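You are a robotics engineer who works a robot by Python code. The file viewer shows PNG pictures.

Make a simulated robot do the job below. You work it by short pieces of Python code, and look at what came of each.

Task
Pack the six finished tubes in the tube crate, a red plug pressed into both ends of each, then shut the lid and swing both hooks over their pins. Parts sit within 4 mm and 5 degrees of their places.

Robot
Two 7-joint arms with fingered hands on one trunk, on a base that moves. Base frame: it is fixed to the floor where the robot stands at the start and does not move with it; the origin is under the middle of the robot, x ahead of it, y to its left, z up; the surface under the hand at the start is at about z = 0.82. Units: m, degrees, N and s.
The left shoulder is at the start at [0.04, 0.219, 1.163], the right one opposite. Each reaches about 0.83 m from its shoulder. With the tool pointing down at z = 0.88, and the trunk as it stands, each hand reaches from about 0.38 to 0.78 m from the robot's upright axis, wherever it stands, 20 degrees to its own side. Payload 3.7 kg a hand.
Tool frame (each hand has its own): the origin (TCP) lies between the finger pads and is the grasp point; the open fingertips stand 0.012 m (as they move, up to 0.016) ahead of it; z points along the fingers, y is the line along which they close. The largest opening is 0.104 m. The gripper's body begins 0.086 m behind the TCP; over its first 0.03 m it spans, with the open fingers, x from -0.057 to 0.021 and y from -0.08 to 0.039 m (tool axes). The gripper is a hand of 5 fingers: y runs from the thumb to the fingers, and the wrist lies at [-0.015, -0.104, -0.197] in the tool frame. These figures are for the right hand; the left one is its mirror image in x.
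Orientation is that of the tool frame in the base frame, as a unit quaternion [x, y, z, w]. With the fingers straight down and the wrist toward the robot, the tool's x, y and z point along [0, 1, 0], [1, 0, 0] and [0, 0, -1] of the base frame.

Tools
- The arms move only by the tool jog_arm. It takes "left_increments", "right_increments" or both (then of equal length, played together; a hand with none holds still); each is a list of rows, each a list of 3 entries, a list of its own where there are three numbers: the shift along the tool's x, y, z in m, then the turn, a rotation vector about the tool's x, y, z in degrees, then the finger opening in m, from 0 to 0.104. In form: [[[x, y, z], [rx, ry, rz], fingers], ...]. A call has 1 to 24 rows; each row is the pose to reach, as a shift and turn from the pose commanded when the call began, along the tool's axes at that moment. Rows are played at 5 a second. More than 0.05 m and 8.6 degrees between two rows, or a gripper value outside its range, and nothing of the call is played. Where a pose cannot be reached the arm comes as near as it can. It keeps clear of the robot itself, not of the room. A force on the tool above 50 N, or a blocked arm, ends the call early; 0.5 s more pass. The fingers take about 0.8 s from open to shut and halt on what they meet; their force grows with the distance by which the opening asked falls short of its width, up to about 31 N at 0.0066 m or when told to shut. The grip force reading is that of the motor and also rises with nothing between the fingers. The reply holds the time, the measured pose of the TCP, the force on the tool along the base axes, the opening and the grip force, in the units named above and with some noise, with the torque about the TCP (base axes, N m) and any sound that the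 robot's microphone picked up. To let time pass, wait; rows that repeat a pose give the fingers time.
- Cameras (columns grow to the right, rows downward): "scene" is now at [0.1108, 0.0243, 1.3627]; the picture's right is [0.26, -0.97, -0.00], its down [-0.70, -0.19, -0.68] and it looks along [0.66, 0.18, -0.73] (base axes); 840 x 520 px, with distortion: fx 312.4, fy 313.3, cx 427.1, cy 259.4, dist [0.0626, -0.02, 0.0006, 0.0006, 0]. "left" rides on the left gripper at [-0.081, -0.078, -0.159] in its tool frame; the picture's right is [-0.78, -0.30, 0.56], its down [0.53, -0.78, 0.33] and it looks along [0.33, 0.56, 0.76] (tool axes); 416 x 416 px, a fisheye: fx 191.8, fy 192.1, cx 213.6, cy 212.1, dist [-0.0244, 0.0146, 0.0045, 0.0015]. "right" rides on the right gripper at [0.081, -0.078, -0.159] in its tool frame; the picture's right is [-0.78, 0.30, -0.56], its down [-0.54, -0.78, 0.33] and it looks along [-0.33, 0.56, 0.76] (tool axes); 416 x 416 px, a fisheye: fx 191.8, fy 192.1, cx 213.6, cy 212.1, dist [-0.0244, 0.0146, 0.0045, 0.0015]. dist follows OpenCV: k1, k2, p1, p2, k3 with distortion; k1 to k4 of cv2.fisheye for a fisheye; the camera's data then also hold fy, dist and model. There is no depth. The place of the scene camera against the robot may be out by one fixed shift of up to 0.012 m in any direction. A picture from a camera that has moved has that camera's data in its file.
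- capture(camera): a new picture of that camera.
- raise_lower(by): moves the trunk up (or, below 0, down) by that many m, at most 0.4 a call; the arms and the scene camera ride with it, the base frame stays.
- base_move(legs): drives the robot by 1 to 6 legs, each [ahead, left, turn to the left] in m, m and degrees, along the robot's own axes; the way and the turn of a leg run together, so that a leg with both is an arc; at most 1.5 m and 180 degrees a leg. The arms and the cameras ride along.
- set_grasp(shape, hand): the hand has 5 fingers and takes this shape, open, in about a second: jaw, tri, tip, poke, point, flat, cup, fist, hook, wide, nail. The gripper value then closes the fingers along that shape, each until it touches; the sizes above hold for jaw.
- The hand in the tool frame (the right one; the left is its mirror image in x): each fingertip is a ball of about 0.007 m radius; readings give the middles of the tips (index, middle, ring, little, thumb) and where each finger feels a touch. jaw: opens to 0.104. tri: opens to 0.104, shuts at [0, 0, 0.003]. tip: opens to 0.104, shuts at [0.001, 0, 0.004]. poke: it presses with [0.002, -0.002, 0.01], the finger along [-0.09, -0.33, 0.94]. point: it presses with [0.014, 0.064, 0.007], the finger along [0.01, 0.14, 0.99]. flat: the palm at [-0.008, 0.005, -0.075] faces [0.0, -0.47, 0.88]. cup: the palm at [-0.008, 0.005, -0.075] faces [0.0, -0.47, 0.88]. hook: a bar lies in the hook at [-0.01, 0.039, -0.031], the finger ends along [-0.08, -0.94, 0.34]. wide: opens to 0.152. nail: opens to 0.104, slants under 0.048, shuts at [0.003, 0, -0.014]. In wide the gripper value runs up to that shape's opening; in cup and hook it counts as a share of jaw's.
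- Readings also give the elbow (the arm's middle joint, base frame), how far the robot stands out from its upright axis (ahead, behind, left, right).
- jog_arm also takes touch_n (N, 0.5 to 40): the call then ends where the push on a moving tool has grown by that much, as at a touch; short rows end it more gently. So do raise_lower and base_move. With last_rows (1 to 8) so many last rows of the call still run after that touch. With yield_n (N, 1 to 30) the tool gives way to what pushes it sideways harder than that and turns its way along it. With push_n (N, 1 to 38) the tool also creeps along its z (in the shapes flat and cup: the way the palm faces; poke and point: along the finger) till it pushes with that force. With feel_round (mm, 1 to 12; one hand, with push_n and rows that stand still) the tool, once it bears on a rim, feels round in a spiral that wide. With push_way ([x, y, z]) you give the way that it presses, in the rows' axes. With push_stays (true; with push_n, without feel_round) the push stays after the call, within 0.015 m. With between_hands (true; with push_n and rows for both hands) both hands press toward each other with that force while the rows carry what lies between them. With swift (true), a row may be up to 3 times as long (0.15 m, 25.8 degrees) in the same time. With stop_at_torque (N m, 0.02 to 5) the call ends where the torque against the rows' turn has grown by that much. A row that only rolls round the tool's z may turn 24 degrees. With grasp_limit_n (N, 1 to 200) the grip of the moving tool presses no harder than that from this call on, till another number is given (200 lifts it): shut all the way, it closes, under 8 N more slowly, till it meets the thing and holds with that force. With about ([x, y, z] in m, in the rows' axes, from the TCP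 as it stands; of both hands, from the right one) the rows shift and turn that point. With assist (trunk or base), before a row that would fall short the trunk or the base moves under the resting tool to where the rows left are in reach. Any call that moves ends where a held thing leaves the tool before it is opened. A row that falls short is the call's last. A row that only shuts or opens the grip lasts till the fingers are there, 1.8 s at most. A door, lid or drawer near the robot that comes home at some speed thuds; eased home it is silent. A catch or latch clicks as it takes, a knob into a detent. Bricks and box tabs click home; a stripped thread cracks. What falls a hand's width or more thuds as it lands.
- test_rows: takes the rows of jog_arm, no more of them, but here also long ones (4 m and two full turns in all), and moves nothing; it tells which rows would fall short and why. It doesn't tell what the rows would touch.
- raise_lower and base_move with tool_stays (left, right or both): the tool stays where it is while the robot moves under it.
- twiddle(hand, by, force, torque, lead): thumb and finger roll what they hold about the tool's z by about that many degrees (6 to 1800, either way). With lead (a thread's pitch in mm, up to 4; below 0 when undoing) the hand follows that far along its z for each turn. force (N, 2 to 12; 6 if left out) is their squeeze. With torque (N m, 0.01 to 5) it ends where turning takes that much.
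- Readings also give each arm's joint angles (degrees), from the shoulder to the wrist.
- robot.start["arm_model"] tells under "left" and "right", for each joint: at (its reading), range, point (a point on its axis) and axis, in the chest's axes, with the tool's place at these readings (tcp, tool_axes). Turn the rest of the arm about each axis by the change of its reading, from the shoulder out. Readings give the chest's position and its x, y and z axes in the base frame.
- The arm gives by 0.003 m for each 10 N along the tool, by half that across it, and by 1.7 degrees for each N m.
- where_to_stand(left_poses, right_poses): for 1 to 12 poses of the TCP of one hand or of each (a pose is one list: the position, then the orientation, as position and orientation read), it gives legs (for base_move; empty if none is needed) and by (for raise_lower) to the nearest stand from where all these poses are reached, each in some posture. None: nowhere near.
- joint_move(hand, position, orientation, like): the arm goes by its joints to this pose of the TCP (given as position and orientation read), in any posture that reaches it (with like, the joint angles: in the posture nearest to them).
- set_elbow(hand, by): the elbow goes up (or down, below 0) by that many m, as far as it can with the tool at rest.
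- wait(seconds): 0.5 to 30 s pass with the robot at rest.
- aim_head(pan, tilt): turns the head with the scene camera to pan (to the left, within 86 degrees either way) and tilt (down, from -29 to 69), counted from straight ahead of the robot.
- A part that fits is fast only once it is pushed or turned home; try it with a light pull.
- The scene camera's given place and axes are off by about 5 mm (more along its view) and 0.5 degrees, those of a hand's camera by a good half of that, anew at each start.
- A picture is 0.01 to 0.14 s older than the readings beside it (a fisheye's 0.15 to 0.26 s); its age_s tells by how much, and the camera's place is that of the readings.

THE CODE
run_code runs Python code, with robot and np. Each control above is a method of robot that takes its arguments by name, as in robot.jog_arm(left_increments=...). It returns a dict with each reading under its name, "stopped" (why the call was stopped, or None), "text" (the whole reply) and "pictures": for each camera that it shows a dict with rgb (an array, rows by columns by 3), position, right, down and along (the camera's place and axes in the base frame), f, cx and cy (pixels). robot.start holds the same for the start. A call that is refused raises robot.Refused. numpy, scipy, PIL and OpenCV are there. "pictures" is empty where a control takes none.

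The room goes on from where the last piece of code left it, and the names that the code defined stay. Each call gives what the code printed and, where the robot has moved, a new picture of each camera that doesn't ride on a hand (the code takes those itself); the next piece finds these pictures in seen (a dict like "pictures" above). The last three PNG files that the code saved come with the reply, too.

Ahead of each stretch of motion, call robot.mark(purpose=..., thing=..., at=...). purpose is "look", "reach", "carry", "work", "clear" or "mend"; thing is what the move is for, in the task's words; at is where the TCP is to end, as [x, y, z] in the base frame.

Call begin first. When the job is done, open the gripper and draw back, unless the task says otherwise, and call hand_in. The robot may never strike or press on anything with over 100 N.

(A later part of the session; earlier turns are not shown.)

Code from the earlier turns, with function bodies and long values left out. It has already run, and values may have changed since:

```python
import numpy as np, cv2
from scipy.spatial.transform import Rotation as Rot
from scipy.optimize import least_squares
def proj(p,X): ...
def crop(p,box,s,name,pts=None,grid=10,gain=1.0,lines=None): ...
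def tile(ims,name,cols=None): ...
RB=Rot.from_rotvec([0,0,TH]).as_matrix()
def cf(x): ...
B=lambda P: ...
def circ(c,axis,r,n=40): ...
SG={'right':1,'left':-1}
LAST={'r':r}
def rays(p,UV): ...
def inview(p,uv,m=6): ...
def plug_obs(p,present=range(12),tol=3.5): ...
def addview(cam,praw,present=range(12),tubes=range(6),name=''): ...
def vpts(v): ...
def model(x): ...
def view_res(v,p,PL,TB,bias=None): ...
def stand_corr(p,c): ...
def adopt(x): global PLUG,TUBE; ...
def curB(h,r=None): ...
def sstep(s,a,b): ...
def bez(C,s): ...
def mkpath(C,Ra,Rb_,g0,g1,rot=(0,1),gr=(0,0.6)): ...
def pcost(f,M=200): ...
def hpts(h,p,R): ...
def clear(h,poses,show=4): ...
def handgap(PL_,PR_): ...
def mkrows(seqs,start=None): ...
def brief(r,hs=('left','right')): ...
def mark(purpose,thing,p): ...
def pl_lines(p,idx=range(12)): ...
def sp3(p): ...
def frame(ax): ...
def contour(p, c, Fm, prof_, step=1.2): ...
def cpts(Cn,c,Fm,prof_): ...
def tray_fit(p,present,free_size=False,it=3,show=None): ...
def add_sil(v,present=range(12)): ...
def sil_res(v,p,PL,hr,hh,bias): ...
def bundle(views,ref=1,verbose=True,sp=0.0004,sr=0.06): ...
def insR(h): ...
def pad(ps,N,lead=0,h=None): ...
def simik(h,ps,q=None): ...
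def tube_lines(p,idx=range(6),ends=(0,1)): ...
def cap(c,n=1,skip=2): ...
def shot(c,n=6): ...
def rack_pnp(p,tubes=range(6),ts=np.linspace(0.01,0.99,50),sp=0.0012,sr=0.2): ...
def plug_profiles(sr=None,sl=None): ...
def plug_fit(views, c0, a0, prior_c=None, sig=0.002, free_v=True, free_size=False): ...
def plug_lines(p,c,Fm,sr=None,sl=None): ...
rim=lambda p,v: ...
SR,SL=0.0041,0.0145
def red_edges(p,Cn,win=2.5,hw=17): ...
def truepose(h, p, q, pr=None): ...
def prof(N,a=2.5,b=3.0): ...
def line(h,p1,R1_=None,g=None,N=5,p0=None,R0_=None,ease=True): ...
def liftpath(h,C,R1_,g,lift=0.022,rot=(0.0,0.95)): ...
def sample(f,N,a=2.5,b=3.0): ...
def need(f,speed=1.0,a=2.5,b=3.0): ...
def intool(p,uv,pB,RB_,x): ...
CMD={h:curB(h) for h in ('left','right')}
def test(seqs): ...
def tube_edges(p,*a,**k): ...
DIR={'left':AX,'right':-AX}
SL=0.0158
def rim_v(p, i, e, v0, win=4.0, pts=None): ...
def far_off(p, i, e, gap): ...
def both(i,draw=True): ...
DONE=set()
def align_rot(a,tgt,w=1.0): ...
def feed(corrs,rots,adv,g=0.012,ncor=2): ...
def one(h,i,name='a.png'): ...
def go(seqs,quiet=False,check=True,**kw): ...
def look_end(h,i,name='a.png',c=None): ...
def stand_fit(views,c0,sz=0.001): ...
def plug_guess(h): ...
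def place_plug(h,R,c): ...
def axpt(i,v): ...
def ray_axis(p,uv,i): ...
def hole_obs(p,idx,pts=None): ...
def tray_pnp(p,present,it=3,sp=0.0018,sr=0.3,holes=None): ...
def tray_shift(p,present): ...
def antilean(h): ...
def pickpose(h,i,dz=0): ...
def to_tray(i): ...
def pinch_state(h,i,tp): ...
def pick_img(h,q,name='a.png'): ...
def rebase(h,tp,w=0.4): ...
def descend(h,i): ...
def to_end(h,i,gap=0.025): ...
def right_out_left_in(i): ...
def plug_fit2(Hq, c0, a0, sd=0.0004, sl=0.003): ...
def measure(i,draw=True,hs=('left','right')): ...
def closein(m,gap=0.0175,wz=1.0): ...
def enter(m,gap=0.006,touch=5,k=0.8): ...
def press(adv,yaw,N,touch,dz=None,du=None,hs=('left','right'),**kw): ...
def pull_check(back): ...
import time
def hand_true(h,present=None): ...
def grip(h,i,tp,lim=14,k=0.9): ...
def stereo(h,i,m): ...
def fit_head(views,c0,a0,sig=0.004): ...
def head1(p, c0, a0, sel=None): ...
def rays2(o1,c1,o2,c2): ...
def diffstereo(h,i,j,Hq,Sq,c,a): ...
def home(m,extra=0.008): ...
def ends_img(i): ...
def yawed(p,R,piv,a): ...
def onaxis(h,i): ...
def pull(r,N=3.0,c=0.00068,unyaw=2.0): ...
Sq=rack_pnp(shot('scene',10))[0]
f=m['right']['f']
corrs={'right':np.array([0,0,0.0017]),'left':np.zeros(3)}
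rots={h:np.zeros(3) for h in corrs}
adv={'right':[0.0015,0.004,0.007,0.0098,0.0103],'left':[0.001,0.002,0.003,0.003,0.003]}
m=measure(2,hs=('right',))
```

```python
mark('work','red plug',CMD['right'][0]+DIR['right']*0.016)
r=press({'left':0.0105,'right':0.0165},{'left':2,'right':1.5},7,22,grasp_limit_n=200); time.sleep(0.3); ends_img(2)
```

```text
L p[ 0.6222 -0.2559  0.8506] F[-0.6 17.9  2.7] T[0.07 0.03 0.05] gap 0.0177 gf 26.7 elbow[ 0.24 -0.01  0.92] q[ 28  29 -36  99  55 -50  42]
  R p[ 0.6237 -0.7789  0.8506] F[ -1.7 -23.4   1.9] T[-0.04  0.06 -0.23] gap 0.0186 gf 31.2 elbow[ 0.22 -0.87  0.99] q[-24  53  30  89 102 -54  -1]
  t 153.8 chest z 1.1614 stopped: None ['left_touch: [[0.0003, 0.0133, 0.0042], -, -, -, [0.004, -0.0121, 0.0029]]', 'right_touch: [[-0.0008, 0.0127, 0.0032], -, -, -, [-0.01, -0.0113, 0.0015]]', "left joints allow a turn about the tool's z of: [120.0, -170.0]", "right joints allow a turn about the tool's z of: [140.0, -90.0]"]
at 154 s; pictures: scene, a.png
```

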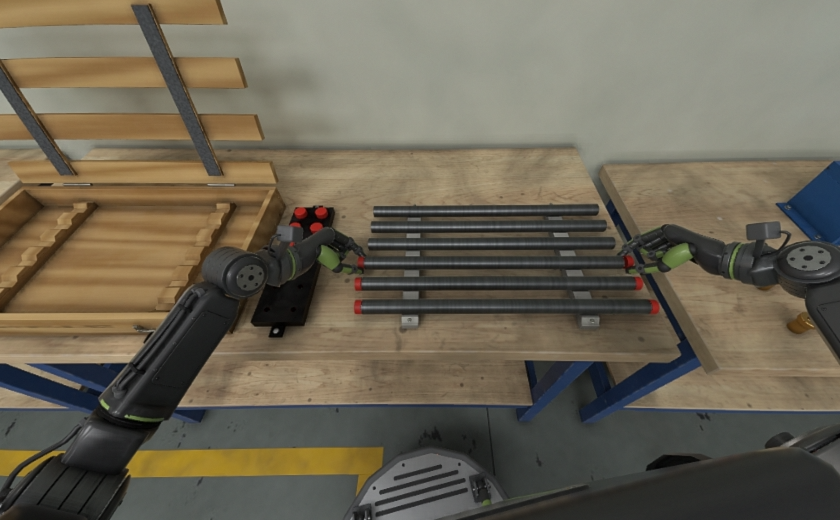

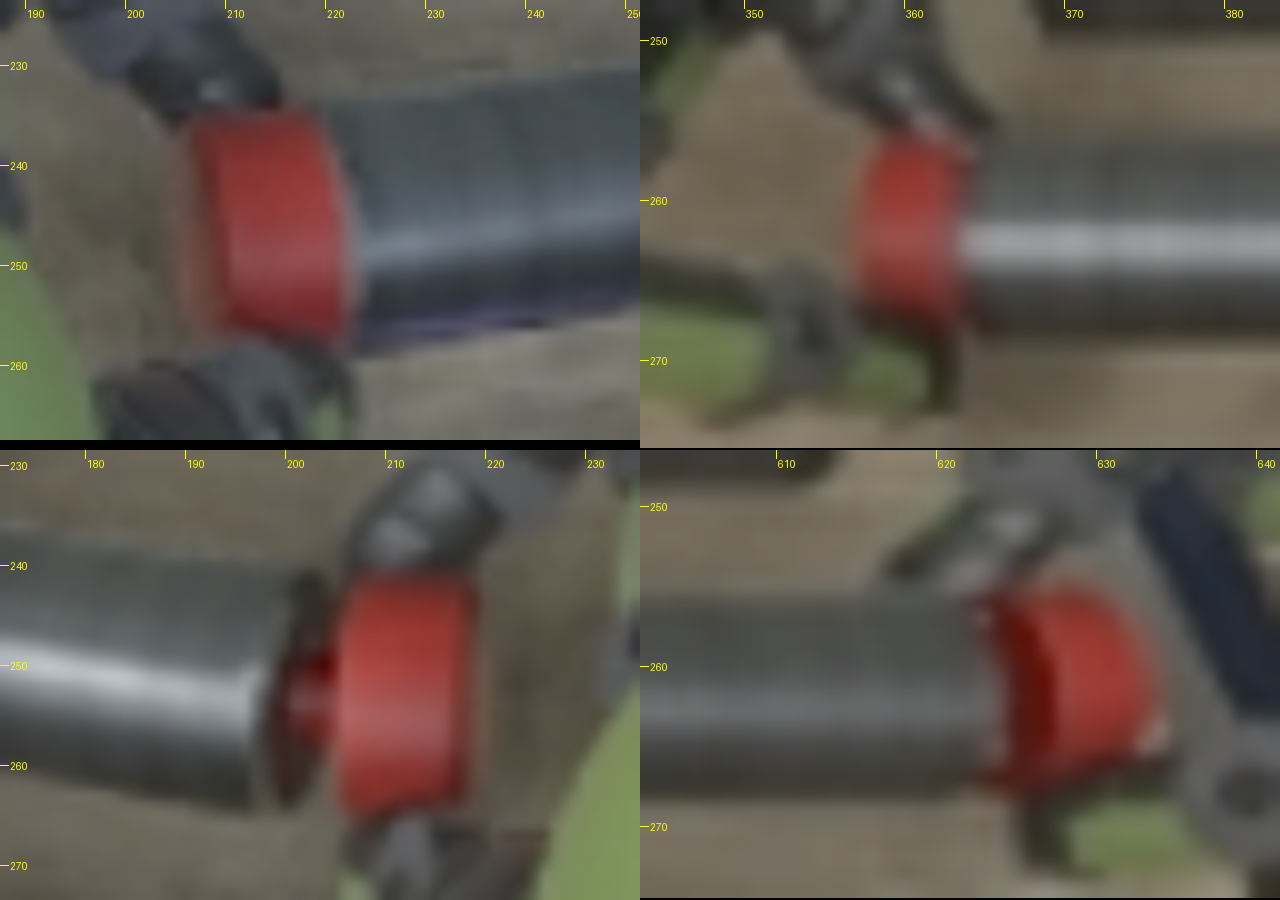

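```python
seq={}
for h,b,yw in (('left',0.0095,-1.5),('right',0.0125,1.5)):
    p0,R0_=CMD[h]; seq[h]=[]
    for s in (0.4,0.8,1):
        p_,R_=yawed(p0,R0_,p0+DIR[h]*0.005,-SG[h]*yw*s); seq[h].append((p_-DIR[h]*b*s,R_,0.012))
mark('mend','red plug',seq['right'][-1][0]); r=go(seq,grasp_limit_n=16); print(r['right_fingertips'][::4]); time.sleep(0.3); ends_img(2)
```

```text
L p[ 0.6215 -0.2545  0.8485] F[1.8 2.2 1.6] T[ 0.   -0.04  0.01] gap 0.0193 gf 16.5 elbow[ 0.24 -0.    0.92] q[ 29  30 -36  97  59 -50  38]
  R p[ 0.6241 -0.7817  0.8503] F[ 0.3 -5.1  1.1] T[ 0.02  0.04 -0.01] gap 0.02 gf 16.1 elbow[ 0.21 -0.87  0.99] q[-24  53  31  89 102 -54   0]
  t 155.0 chest z 1.1618 stopped: None ['left_touch: [[-0.0001, 0.0122, 0.0038], -, -, -, [0.0018, -0.0118, 0.0027]]', 'right_touch: [[-0.0002, 0.0124, 0.0046], -, -, -, [-0.0059, -0.0122, 0.0017]]', "left joints allow a turn about the tool's z of: [120.0, -170.0]", "right joints allow a turn about the tool's z of: [130.0, -80.0]"]
[[-0.001, 0.0157, 0.0034], [-0.0072, -0.017, 0.0017]]
at 155 s; pictures: scene, a.png
```

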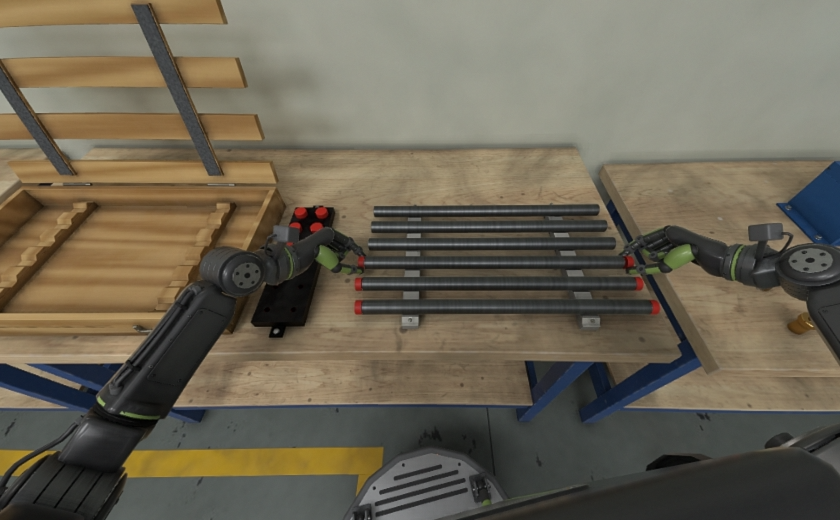

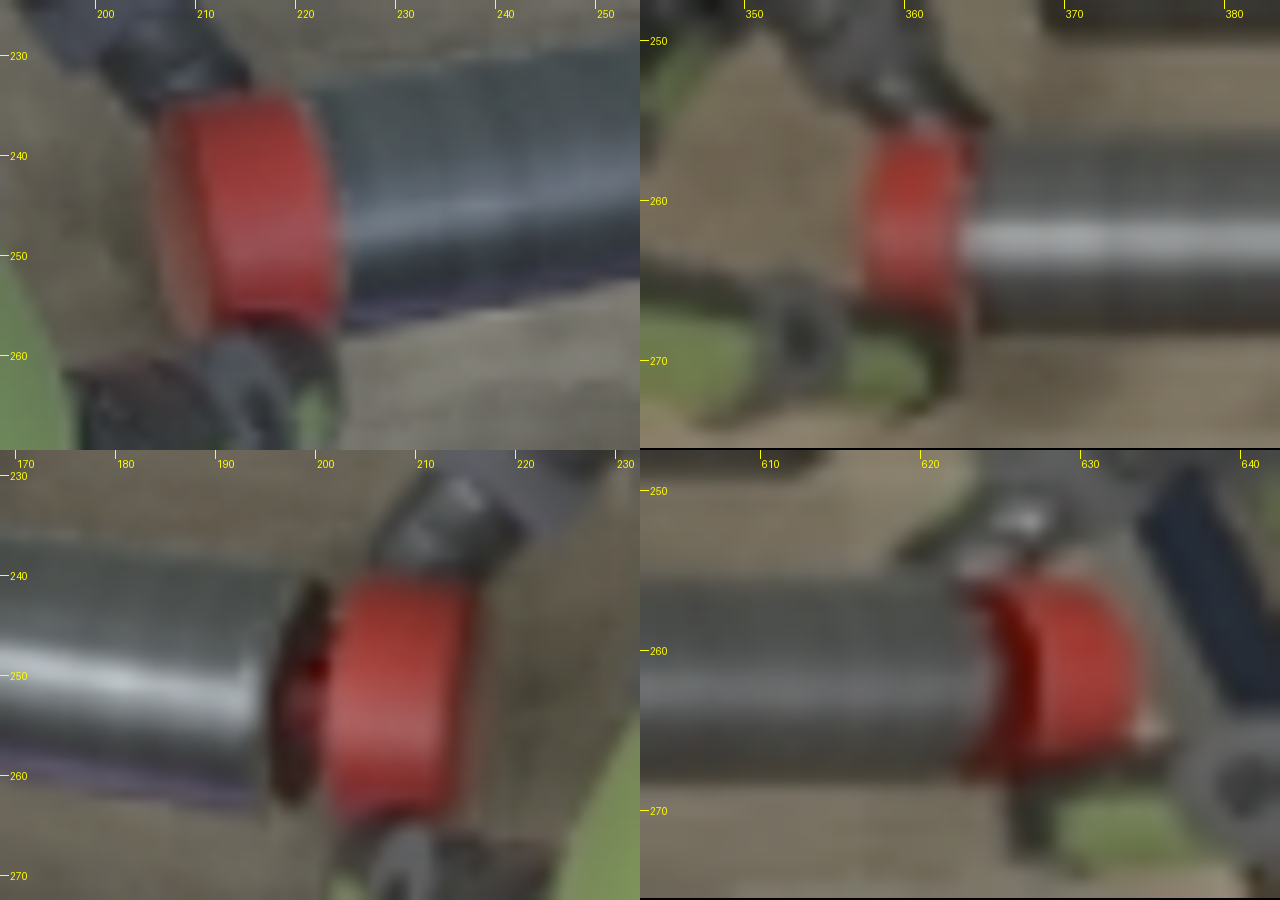

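```python
Sq=rack_pnp(shot('scene',12))[0]; p=shot('right',12); Hq,y,v=rack_pnp(p); tp=truepose('right',p,Hq)
def headfit(views,c0,a0,free=None,sig=0.002):
    F0=frame(a0); nv=len(views); x=np.zeros(5+2*(nv-1)); pr=plug_profiles(SR,SL)[0]
    def pose(x,j):
        c=c0+x[:3]
        if j: los=c0-RB.T@views[j]['position']; c=c+frame(los/np.linalg.norm(los))[:,:2]@x[3+2*j:5+2*j]
        return B(c),RB@F0@Rot.from_rotvec([x[3]*50,x[4]*50,0]).as_matrix()
    for it in range(5):
        obs=[red_edges(p,contour(p,*pose(x,j),pr,step=0.6),win=[4,3,2,1.5,1.2][it]) for j,p in enumerate(views)]
        def res(x):
            r=np.concatenate([((proj(p,cpts(obs[j][0],*pose(x,j),pr))-obs[j][1])*obs[j][0][:,7:9]).sum(1)+0.1 for j,p in enumerate(views)])/(0.35 if it>1 else 0.8)
            return np.r_[np.sign(r)*np.sqrt(np.log1p(r*r)),x[:3]/[sig,0.004,sig*0.3],x[3:5]*50/0.15,x[5:]/0.01]
        x=least_squares(res,x,x_scale=0.001).x
    return pose(x,0),obs,[pose(x,j) for j in range(nv)]
(c,Fm),obs,ps_=headfit([Hq],axpt(2,-0.7805),DIR['right']); c=RB.T@c; a=RB.T@Fm[:,2]
print(c,((c-axpt(2,c[1]))*1000).round(1),np.degrees(a[[0,2]]).round(1),'hand rot',np.degrees(Rot.from_matrix(tp[1]@insR('right').T).as_rotvec()).round(1))
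u,v_=proj(Hq,B(c))[0]; box=(u-24,v_-20,u+20,v_+20)
ims=[crop(Hq,box,20,None,gain=1.8,pts=obs[0][1],lines=plug_lines(Hq,*ps_[0])+[proj(Hq,B(circ(axpt(2,-0.7745),[0,1,0],rr))) for rr in (0.0119,0.0043)]),crop(Hq,box,20,None,gain=1.8)]
tile(ims,'a.png',2)
```

```text
[ 0.6214 -0.7771  0.8511] [-0.1  0.  -0.2] [-5.9 10.1] hand rot [ 0.2  0.  -5.8]
at 155 s; pictures: a.png
```

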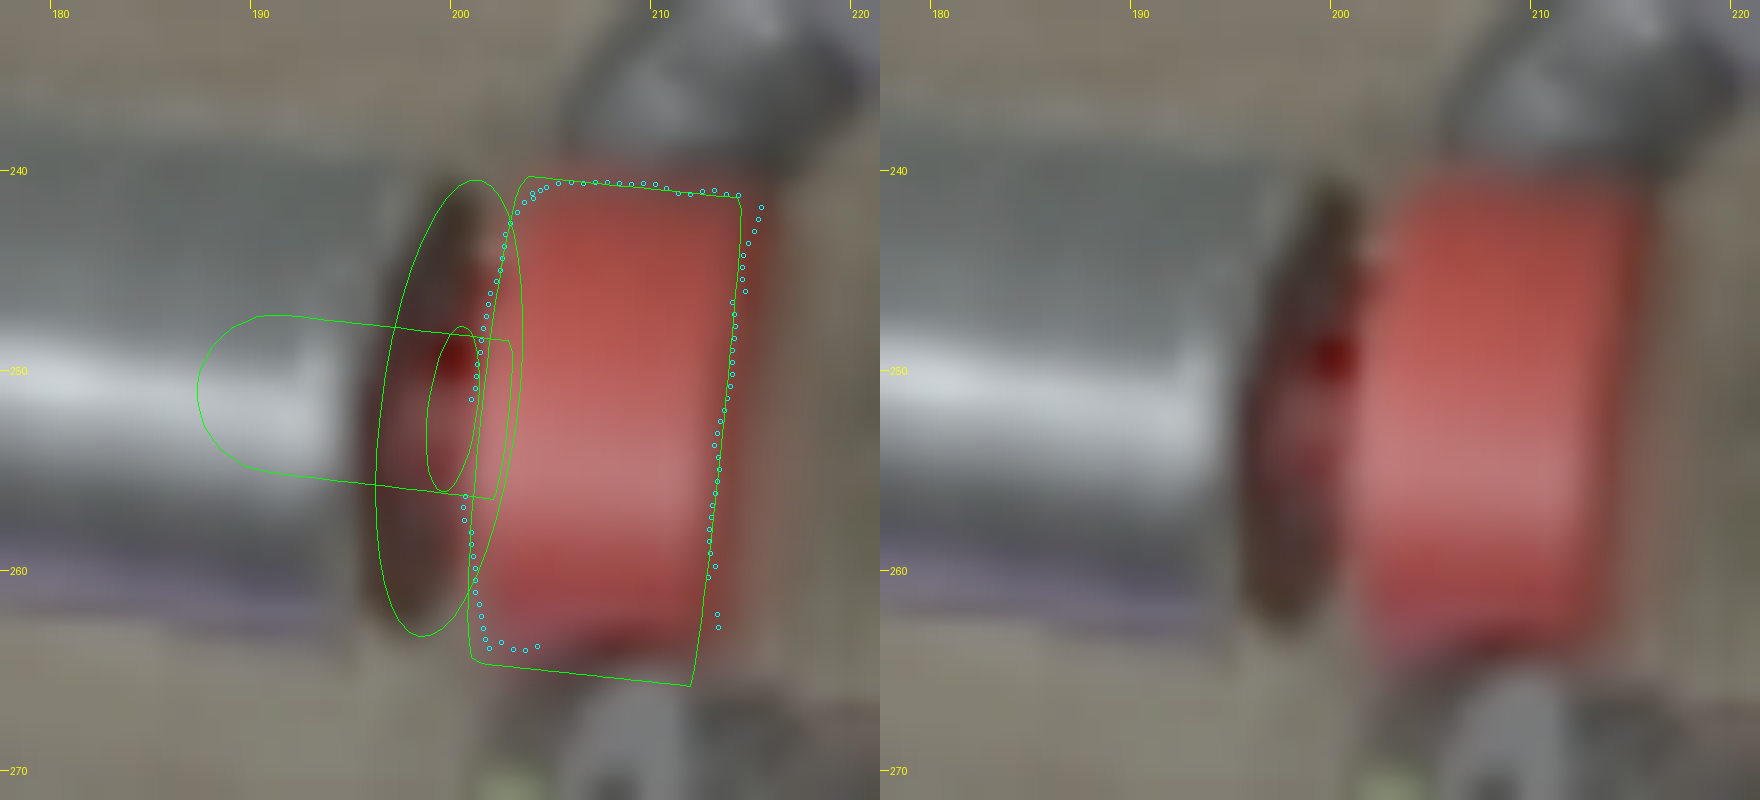

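```python
mark('work','red plug',CMD['right'][0]+DIR['right']*0.0125)
r=press({'left':0.009,'right':0.0135},{'left':1.5,'right':2.5},7,15,dz={'right':0.0007},grasp_limit_n=20); print(r['right_fingertips'][::4]); time.sleep(0.3); ends_img(2)
```

```text
L p[ 0.623  -0.257   0.8495] F[-4.  15.9  3.7] T[0.01 0.12 0.1 ] gap 0.0205 gf 20.4 elbow[ 0.24 -0.01  0.92] q[ 29  29 -36  99  54 -50  42]
  R p[ 0.623  -0.773   0.8526] F[ -0.8 -14.4   3. ] T[-0.04  0.01 -0.05] gap 0.0189 gf 19.7 elbow[ 0.21 -0.87  0.99] q[-27  52  31  93  99 -49   4]
  t 156.6 chest z 1.1627 stopped: None ['left_touch: [[0.0007, 0.0126, 0.0036], -, -, -, [0.0046, -0.0129, 0.0027]]', 'right_touch: [[0.0001, 0.0112, 0.0046], -, -, -, [-0.0105, -0.0124, 0.0006]]', "left joints allow a turn about the tool's z of: [120.0, -170.0]", "right joints allow a turn about the tool's z of: [140.0, -90.0]", 'heard: snap']
[[0.0008, 0.0149, 0.0029], [-0.011, -0.0155, 0.0012]]
at 157 s; pictures: scene, a.png
```

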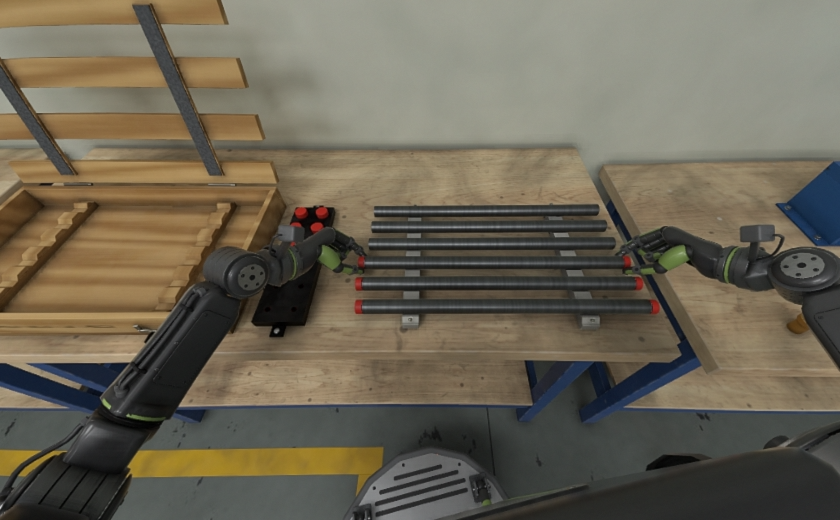

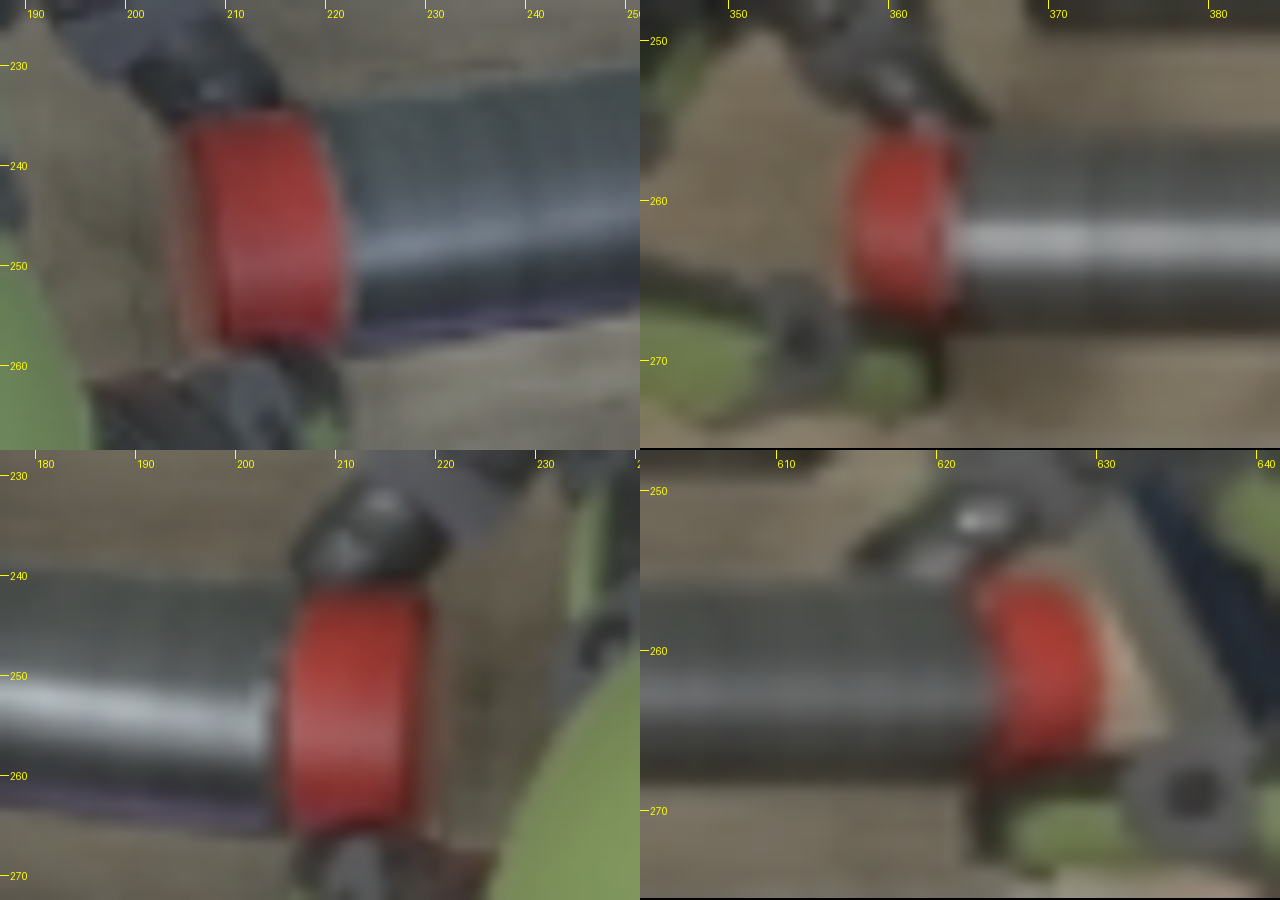

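```python
r=pull(r,N=2.2,c=0.00068,unyaw=1.5); time.sleep(0.3); ends_img(2)
```

```text
L p[ 0.6215 -0.2542  0.8492] F[ 3.  -1.5  0.8] T[ 0.01 -0.   -0.05] gap 0.0197 gf 19.6 elbow[ 0.24 -0.    0.93] q[ 29  30 -36  97  59 -50  38]
  R p[ 0.6212 -0.7762  0.8499] F[-0.4  5.   1.6] T[ 0.02  0.02 -0.02] gap 0.0195 gf 20.0 elbow[ 0.21 -0.87  0.99] q[-25  53  31  91 102 -52   2]
  t 157.9 chest z 1.1621 stopped: None ['left_touch: [[-0.0014, 0.013, 0.0039], -, -, -, [0.0021, -0.0114, 0.0029]]', 'right_touch: [[0.0009, 0.0121, 0.0041], -, -, -, [-0.006, -0.0123, 0.003]]', "left joints allow a turn about the tool's z of: [110.0, -170.0]", "right joints allow a turn about the tool's z of: [140.0, -90.0]"]
at 158 s; pictures: scene, a.png
```

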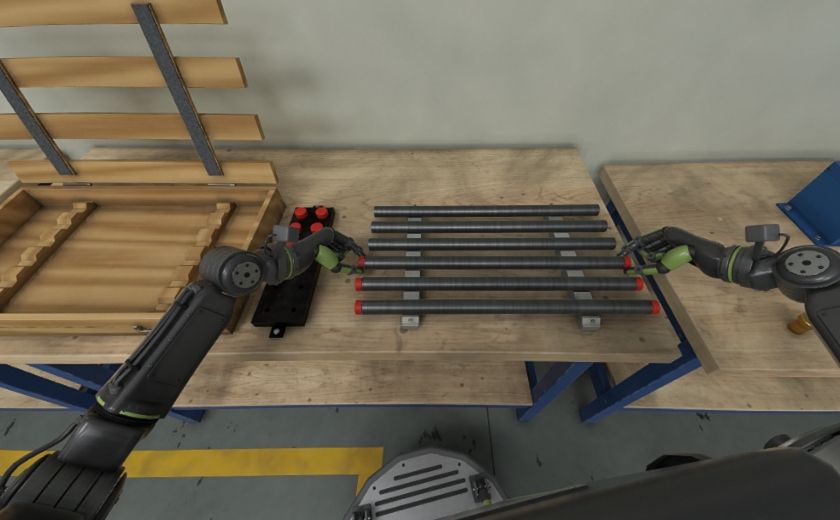

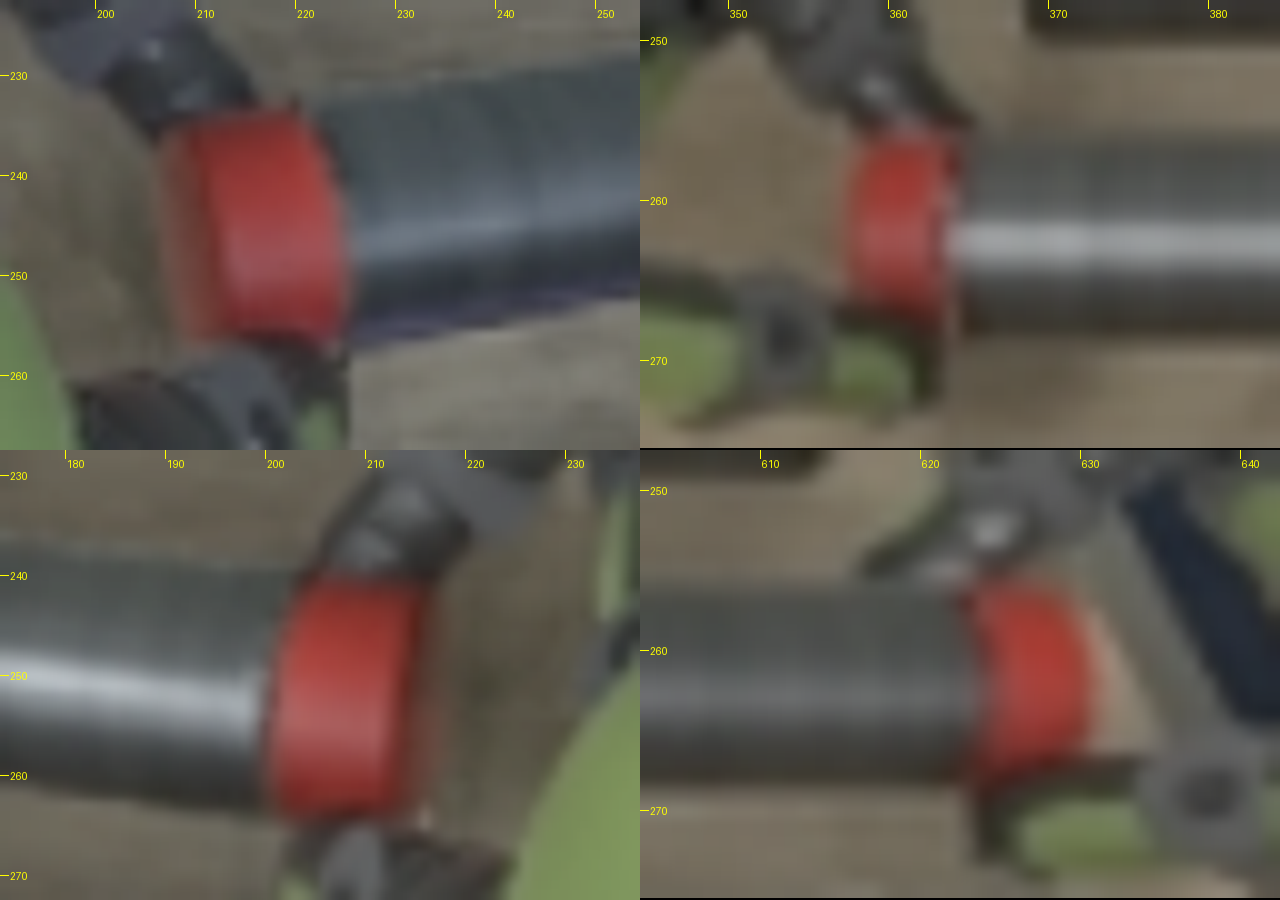

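```python
DONE.add(2)
CMD_=dict(CMD); seq=to_tray(3)
p0,R0_,g=seq['right'][0]; seq['right'][0]=(p0+DIR['right']*0.002,R0_,g)
mark('reach','red plug',seq['right'][-1][0]); r=go(seq)
q,tp,n=hand_true('right'); print(n,pinch_state('right',3,tp))
H=shot('left',4); crop(H,(0,0,416,416),3,'a.png',gain=1.3,grid=50)
```

```text
L p[0.6762 0.0149 0.9986] F[ 0.7  0.8 -0.3] T[-0.02 -0.01 -0.01] gap 0.0369 gf 0.0 elbow[0.26 0.09 1.07] q[ 61  50 -53 102  37 -65 -14]
  R p[ 0.6717 -0.143   0.8768] F[ 0.1 -0.2  0.2] T[-0.02  0.03 -0.02] gap 0.0379 gf 0.0 elbow[ 0.49 -0.56  1.  ] q[ 57   6 -65  75  54 -42 -60]
  t 163.4 chest z 1.1619 stopped: None ["left joints allow a turn about the tool's z of: [180.0, -230.0]", "right joints allow a turn about the tool's z of: [50.0, -100.0]"]
(244, {0: [-0.1, -0.1], 1: [0.0, -0.3], 2: [0.1, -0.1], 6: [-0.1, -0.1], 7: [0.2, 0.2], 8: [0.2, 0.1]}) deep 4.4 side -1.9 below top -22.8 rot [ 0.1  0.  -0.1]
at 163 s; pictures: scene, a.png
```

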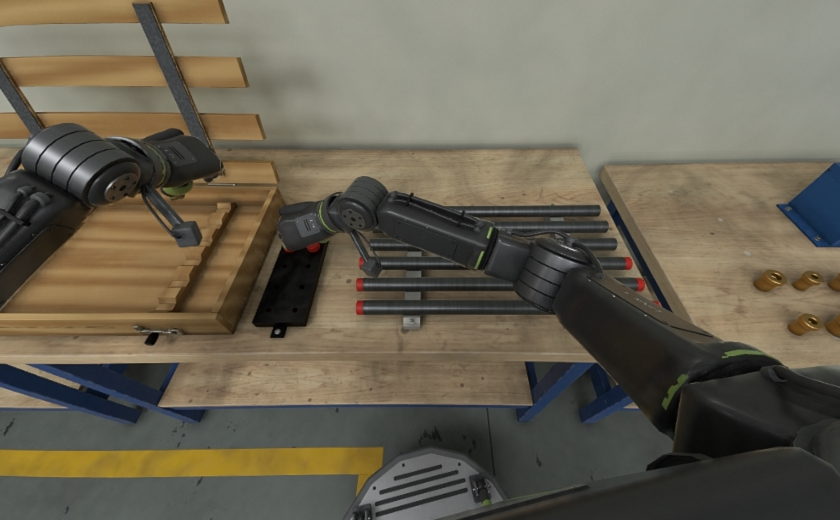

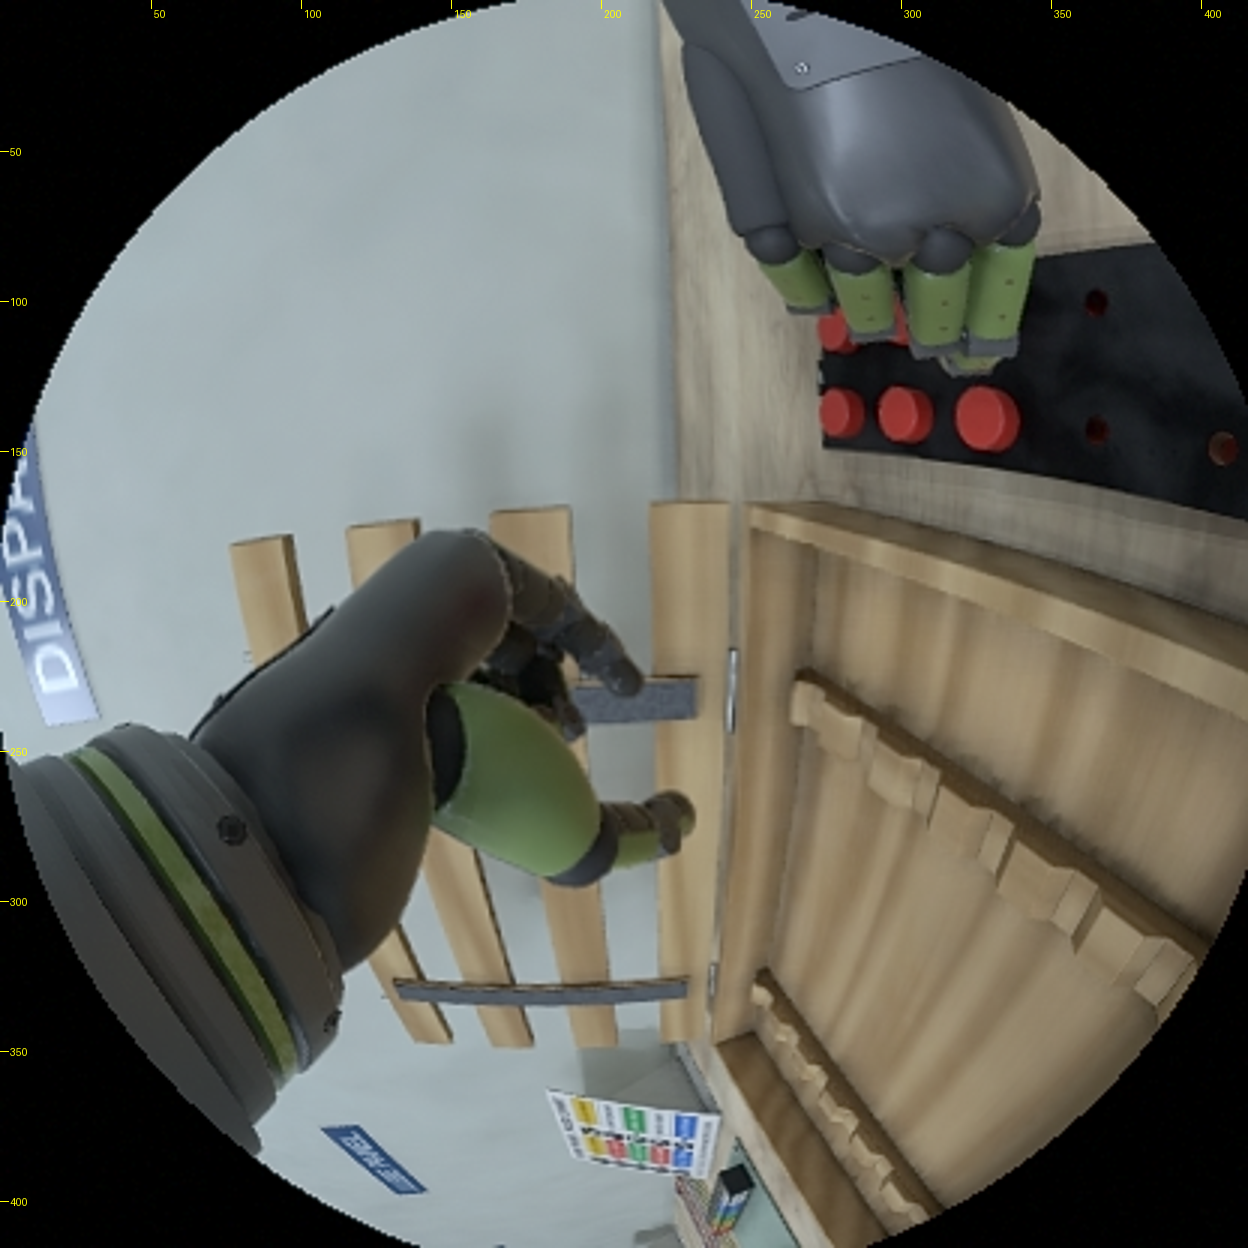

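```python
CRV=[shot('left',12)]; CRS=[shot('scene',12)]
q,tp=descend('right',3)
d=tp[0]-pickpose('right',3)[0]; print(d)
if np.abs(d).max()<0.0045 and LAST['r']['stopped'] is None:
    q=grip('right',3,tp)
pick_img('right',q)
seq=right_out_left_in(3); print(test(seq))
```

```text
above: (238, {0: [-0.0, -0.1], 1: [0.0, -0.2], 2: [0.1, -0.0], 6: [-0.1, -0.1], 7: [0.1, 0.2], 8: [0.2, 0.0]}) deep 4.3 side -2.0 below top -22.8 rot [ 0.2  0.  -0.1] true-read [ 0.2 -0.4  1.1] true-cmd [ 2.3 -1.2  1.8]
  R p[ 0.668  -0.1402  0.8492] F[-0.3  0.3 -0.8] T[-0.   -0.02  0.02] gap 0.0378 gf 0.0 elbow[ 0.48 -0.56  0.99] q[ 55   6 -66  72  53 -39 -62]
  t 164.8 chest z 1.1619 stopped: None ["right joints allow a turn about the tool's z of: [50.0, -90.0]"]
down: (109, {0: [-0.1, -0.0], 1: [0.0, 0.0], 2: [0.2, -0.1], 6: [0.0, -0.0], 7: [0.2, 0.2], 8: [0.4, -0.0]}) deep 1.9 side 2.9 below top 5.2 rot [-0.1  0.1 -0.2]
[-0.002   0.0022 -0.0002]
  R p[ 0.6701 -0.1415  0.8494] F[ 1.5 -0.3 -0.6] T[-0.01  0.    0.02] gap 0.0233 gf 14.2 elbow[ 0.48 -0.56  0.99] q[ 55   6 -66  72  54 -39 -63]
  t 166.3 chest z 1.1619 stopped: None ['left_mean force: [0.2, 0.14, -0.08]', 'right_mean force: [0.49, -0.07, 0.68]', 'right_touch: [[0.0006, 0.0123, 0.0028], -, -, -, [-0.0001, -0.0129, 0.0014]]', "right joints allow a turn about the tool's z of: [50.0, -90.0]"]
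shut: (104, {0: [-0.1, 0.0], 1: [0.1, -0.1], 2: [0.2, -0.0], 6: [-0.1, -0.0], 7: [0.1, -0.0], 8: [0.3, -0.1]}) deep 3.7 side 0.6 below top 4.0 rot [ 0.   0.1 -0.3] [[-0.0003, 0.0161, 0.003], [0.0001, -0.0177, 0.0019]]
[-0.0143  0.0386  0.1918] 0.19617300553834202 (array([ 0.0078, -0.0012,  0.0053]), array([ 0.7058, -0.0011,  0.7084]))
every row is in reach
at 166 s; pictures: scene, a.png
```

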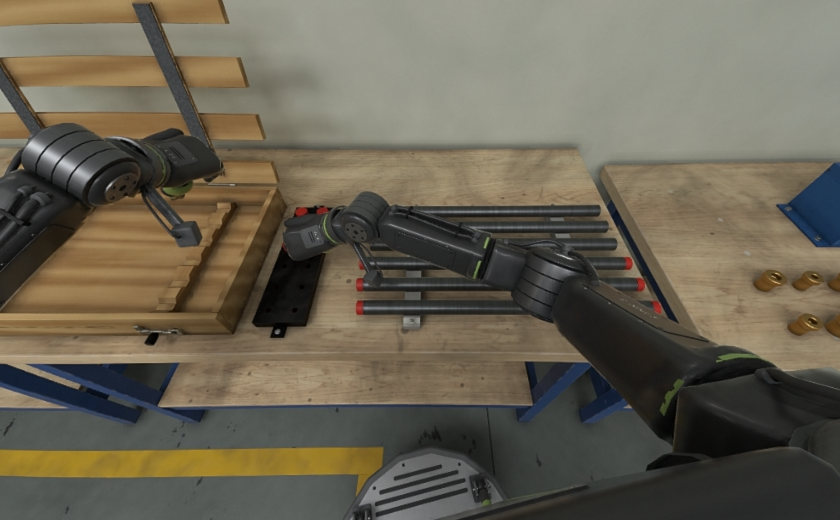

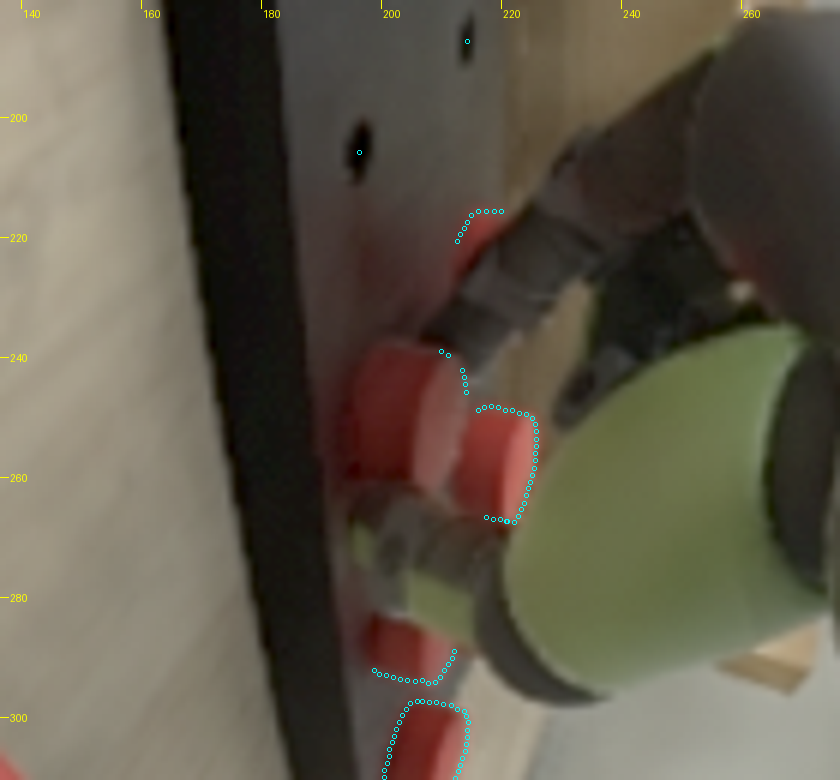

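```python
mark('carry','red plug',seq['right'][-1][0]); r=go(seq)
assert r['stopped'] is None and r['right_finger_gap']>0.018
q,tp=descend('left',9)
d=tp[0]-pickpose('left',9)[0]; print(d)
if np.abs(d).max()<0.0045 and LAST['r']['stopped'] is None:
    q=grip('left',9,tp)
pick_img('left',q)
ps=to_end('left',3); print(test({'left':ps}))
```

```text
R p[ 0.6717 -0.8099  0.8498] F[-0.3 -0.   0.7] T[-0.01 -0.03 -0.03] gap 0.0225 gf 13.7 elbow[ 0.29 -0.88  1.03] q[ -4  65   6  66 121 -56 -18]
  L p[ 0.6703 -0.0941  0.8737] F[-0.7 -0.5  0.6] T[-0.01 -0.01 -0.03] gap 0.0369 gf 0.1 elbow[0.28 0.05 1.  ] q[ 50  38 -62 103  13 -65   3]
  t 172.0 chest z 1.1624 stopped: None ['right_touch: [[0.0004, 0.0136, 0.0023], -, -, -, [0.0016, -0.0121, 0.0019]]', "left joints allow a turn about the tool's z of: [190.0, -190.0]", "right joints allow a turn about the tool's z of: [130.0, -40.0]"]
above: (184, {0: [0.5, -0.2], 1: [-0.1, -0.0], 2: [0.1, -0.0], 3: [-0.2, 0.1], 6: [-0.1, -0.0], 7: [-0.2, 0.2], 8: [-0.1, 0.0]}) deep 2.7 side -0.0 below top -19.7 rot [-0.1  0.1  0.2] true-read [-0.5 -0.6  1.1] true-cmd [-0.   0.1 -1.3]
  L p[ 0.669  -0.0963  0.8503] F[-0.7  0.5  0. ] T[ 0.01 -0.02  0.02] gap 0.0358 gf 0.0 elbow[0.28 0.04 0.99] q[ 47  37 -63 101  10 -62   4]
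  t 173.1 chest z 1.1624 stopped: None ['right_touch: [[0.001, 0.013, 0.0029], -, -, -, [0.0012, -0.0118, 0.0018]]', "left joints allow a turn about the tool's z of: [190.0, -190.0]"]
down: (100, {0: [0.1, -0.0], 1: [-0.0, -0.0], 2: [-0.1, -0.1], 3: [-0.4, 0.0], 6: [-0.2, -0.1], 7: [-0.3, 0.1], 8: [0.0, 0.3]}) deep 1.0 side -1.2 below top 1.5 rot [-0.4  0.   0.3]
[-0.002  -0.0008  0.0035]
  L p[ 0.6715 -0.0959  0.8491] F[ 1.1 -0.2  2.4] T[ 0.01 -0.04 -0.01] gap 0.0274 gf 14.2 elbow[0.28 0.04 0.99] q[ 47  36 -63 100  10 -62   4]
  t 174.4 chest z 1.1624 stopped: None ['left_mean force: [0.85, 0.29, 2.38]', 'left_touch: [[-0.0018, 0.014, 0.0044], -, -, -, [0.0002, -0.0123, 0.0017]]', 'right_mean force: [-0.13, -0.21, -0.18]', 'right_touch: [[0.001, 0.0127, 0.0029], -, -, -, [0.0002, -0.0121, 0.002]]', "left joints allow a turn about the tool's z of: [190.0, -190.0]"]
shut: (88, {0: [0.1, -0.1], 1: [-0.1, 0.0], 2: [0.0, 0.0], 3: [-0.1, 0.4], 6: [-0.1, 0.0], 7: [-0.1, 0.1], 8: [-0.2, 0.6]}) deep 2.4 side 0.9 below top 4.1 rot [-0.2  0.1  0.2] [[-0.0016, 0.017, 0.0027], [0.0, -0.0182, 0.0017]]
[0.0085 0.0337 0.1925] 0.19565218374475749 (array([-0.0068, -0.0015,  0.0062]), array([-0.7043, -0.0011,  0.7099]))
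every row is in reach
at 174 s; pictures: scene, a.png
```

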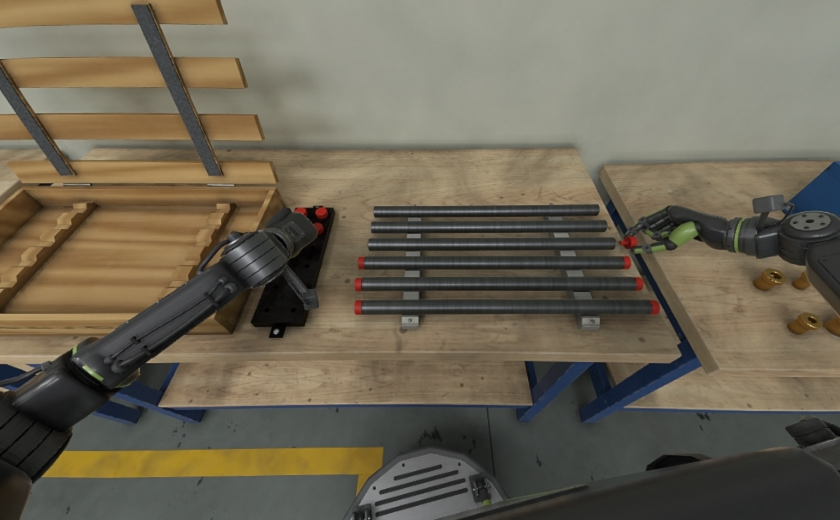

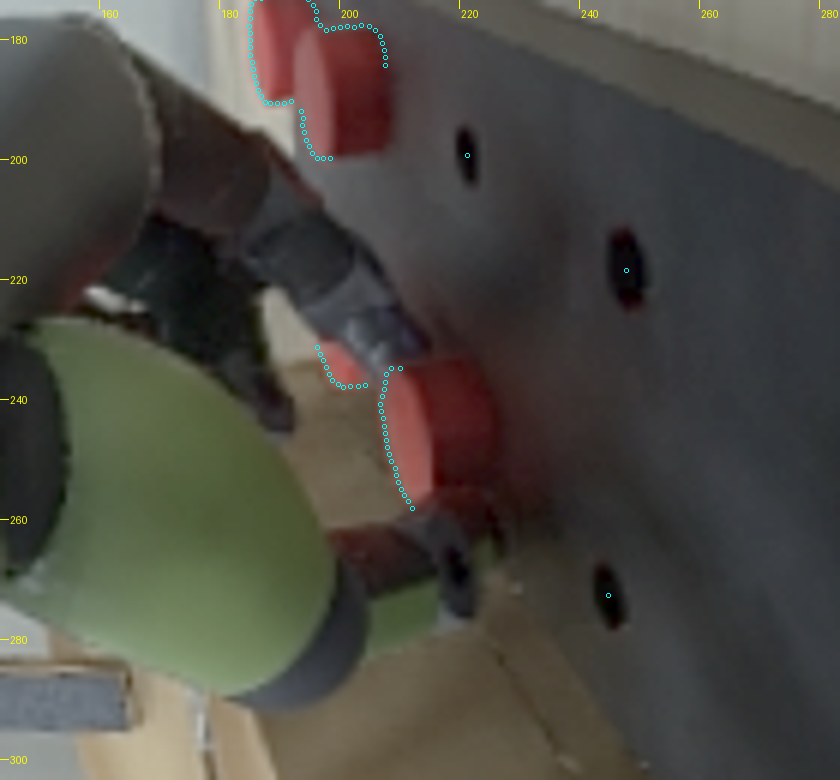

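```python
mark('carry','red plug',ps[-1][0]); r=go({'left':ps}); time.sleep(0.3); m=measure(3,draw=False)
if all(np.abs(m[h]['tip']).max()<5 and 0.018<m[h]['gap']<0.032 and m[h]['f']['n']>80 for h in m):
    r=closein(m); time.sleep(0.3)
m=measure(3)
Sq=rack_pnp(shot('scene',8))[0]; f=m['right']['f']; X=diffstereo('right',3,2,m['right']['H'],Sq,f['c'],f['a'])
```

```text
L p[ 0.6714 -0.2288  0.8471] F[-0.3  0.4 -0.3] T[-0.01 -0.04 -0.01] gap 0.0248 gf 6.2 elbow[ 0.28 -0.01  0.94] q[ 36  25 -34  81  68 -52  23]
  t 178.4 chest z 1.1623 stopped: None ['left_touch: [[-0.0012, 0.0131, 0.0031], -, -, -, [0.0002, -0.0119, 0.0028]]', 'right_touch: [[0.0004, 0.0135, 0.002], -, -, -, [0.0007, -0.0121, 0.0015]]', "left joints allow a turn about the tool's z of: [70.0, -120.0]"]
left: edges 178 y [ 0.1  1.  -0.2] held [-0.3 -1.4] tip [-0.3 -1.4] ax [0.3 0.3] | fit head [ 0.1 -1.2] tip [ 0.5 -1.2] ax [ 1.8 -0.2] shift [ 0.4 -0.2  0.3] | face -0.2628 gap 25.8 n 103
right: edges 165 y [ 0.3 -3.9 -1.5] held [-0.1  0.8] tip [-0.   0.8] ax [ 0.  -0.1] | fit head [0.8 1.3] tip [0.8 1. ] ax [-0.3 -1.5] shift [0.9 0.2 0.4] | face -0.7763 gap 27.8 n 95
  L p[ 0.6719 -0.2389  0.8479] F[-0.8  0.   0. ] T[0.   0.02 0.03] gap 0.0216 gf 6.2 elbow[ 0.28 -0.02  0.94] q[ 37  24 -35  81  68 -53  23]
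  R p[ 0.6717 -0.8029  0.8469] F[-0.1  0.2 -1.6] T[ 0.02 -0.01 -0.03] gap 0.0229 gf 14.8 elbow[ 0.28 -0.88  1.03] q[ -5  65   6  68 121 -55 -16]
  t 179.4 chest z 1.1622 stopped: None ['left_touch: [[0.0003, 0.013, 0.0048], -, -, -, [0.0008, -0.0113, 0.0027]]', 'right_touch: [[0.0009, 0.0125, 0.0031], -, -, -, [0.0003, -0.0116, 0.0017]]', "left joints allow a turn about the tool's z of: [70.0, -120.0]", "right joints allow a turn about the tool's z of: [140.0, -40.0]"]
left: edges 182 y [ 0.1 -0.1 -0.8] held [ 0.7 -0.8] tip [ 0.5 -0.8] ax [-0.5  0.1] | fit head [ 0.4 -0.9] tip [ 0.1 -1.3] ax [-1.2 -1.5] shift [-0.3  0.1 -0.2] | face -0.2635 gap 16.5 n 100
right: edges 169 y [ 0.4 -2.4 -0.4] held [-1.1 -1.7] tip [-1.  -1.5] ax [-0.   0.6] | fit head [-0.2 -1.2] tip [-0.2 -1.4] ax [-0.1 -1. ] shift [0.9 0.2 0.5] | face -0.7757 gap 18.3 n 98
ref [ 0.6215 -0.7734  0.8513] 0.3 scene shift [-0.7 -2.3  1.2] held [ 0.6714 -0.794   0.8502] [-0.2 -0.  -1.1] miss 0.6 (160, 32, 109, 23) dist 0.196 0.1962
at 179 s; pictures: scene, a.png
```

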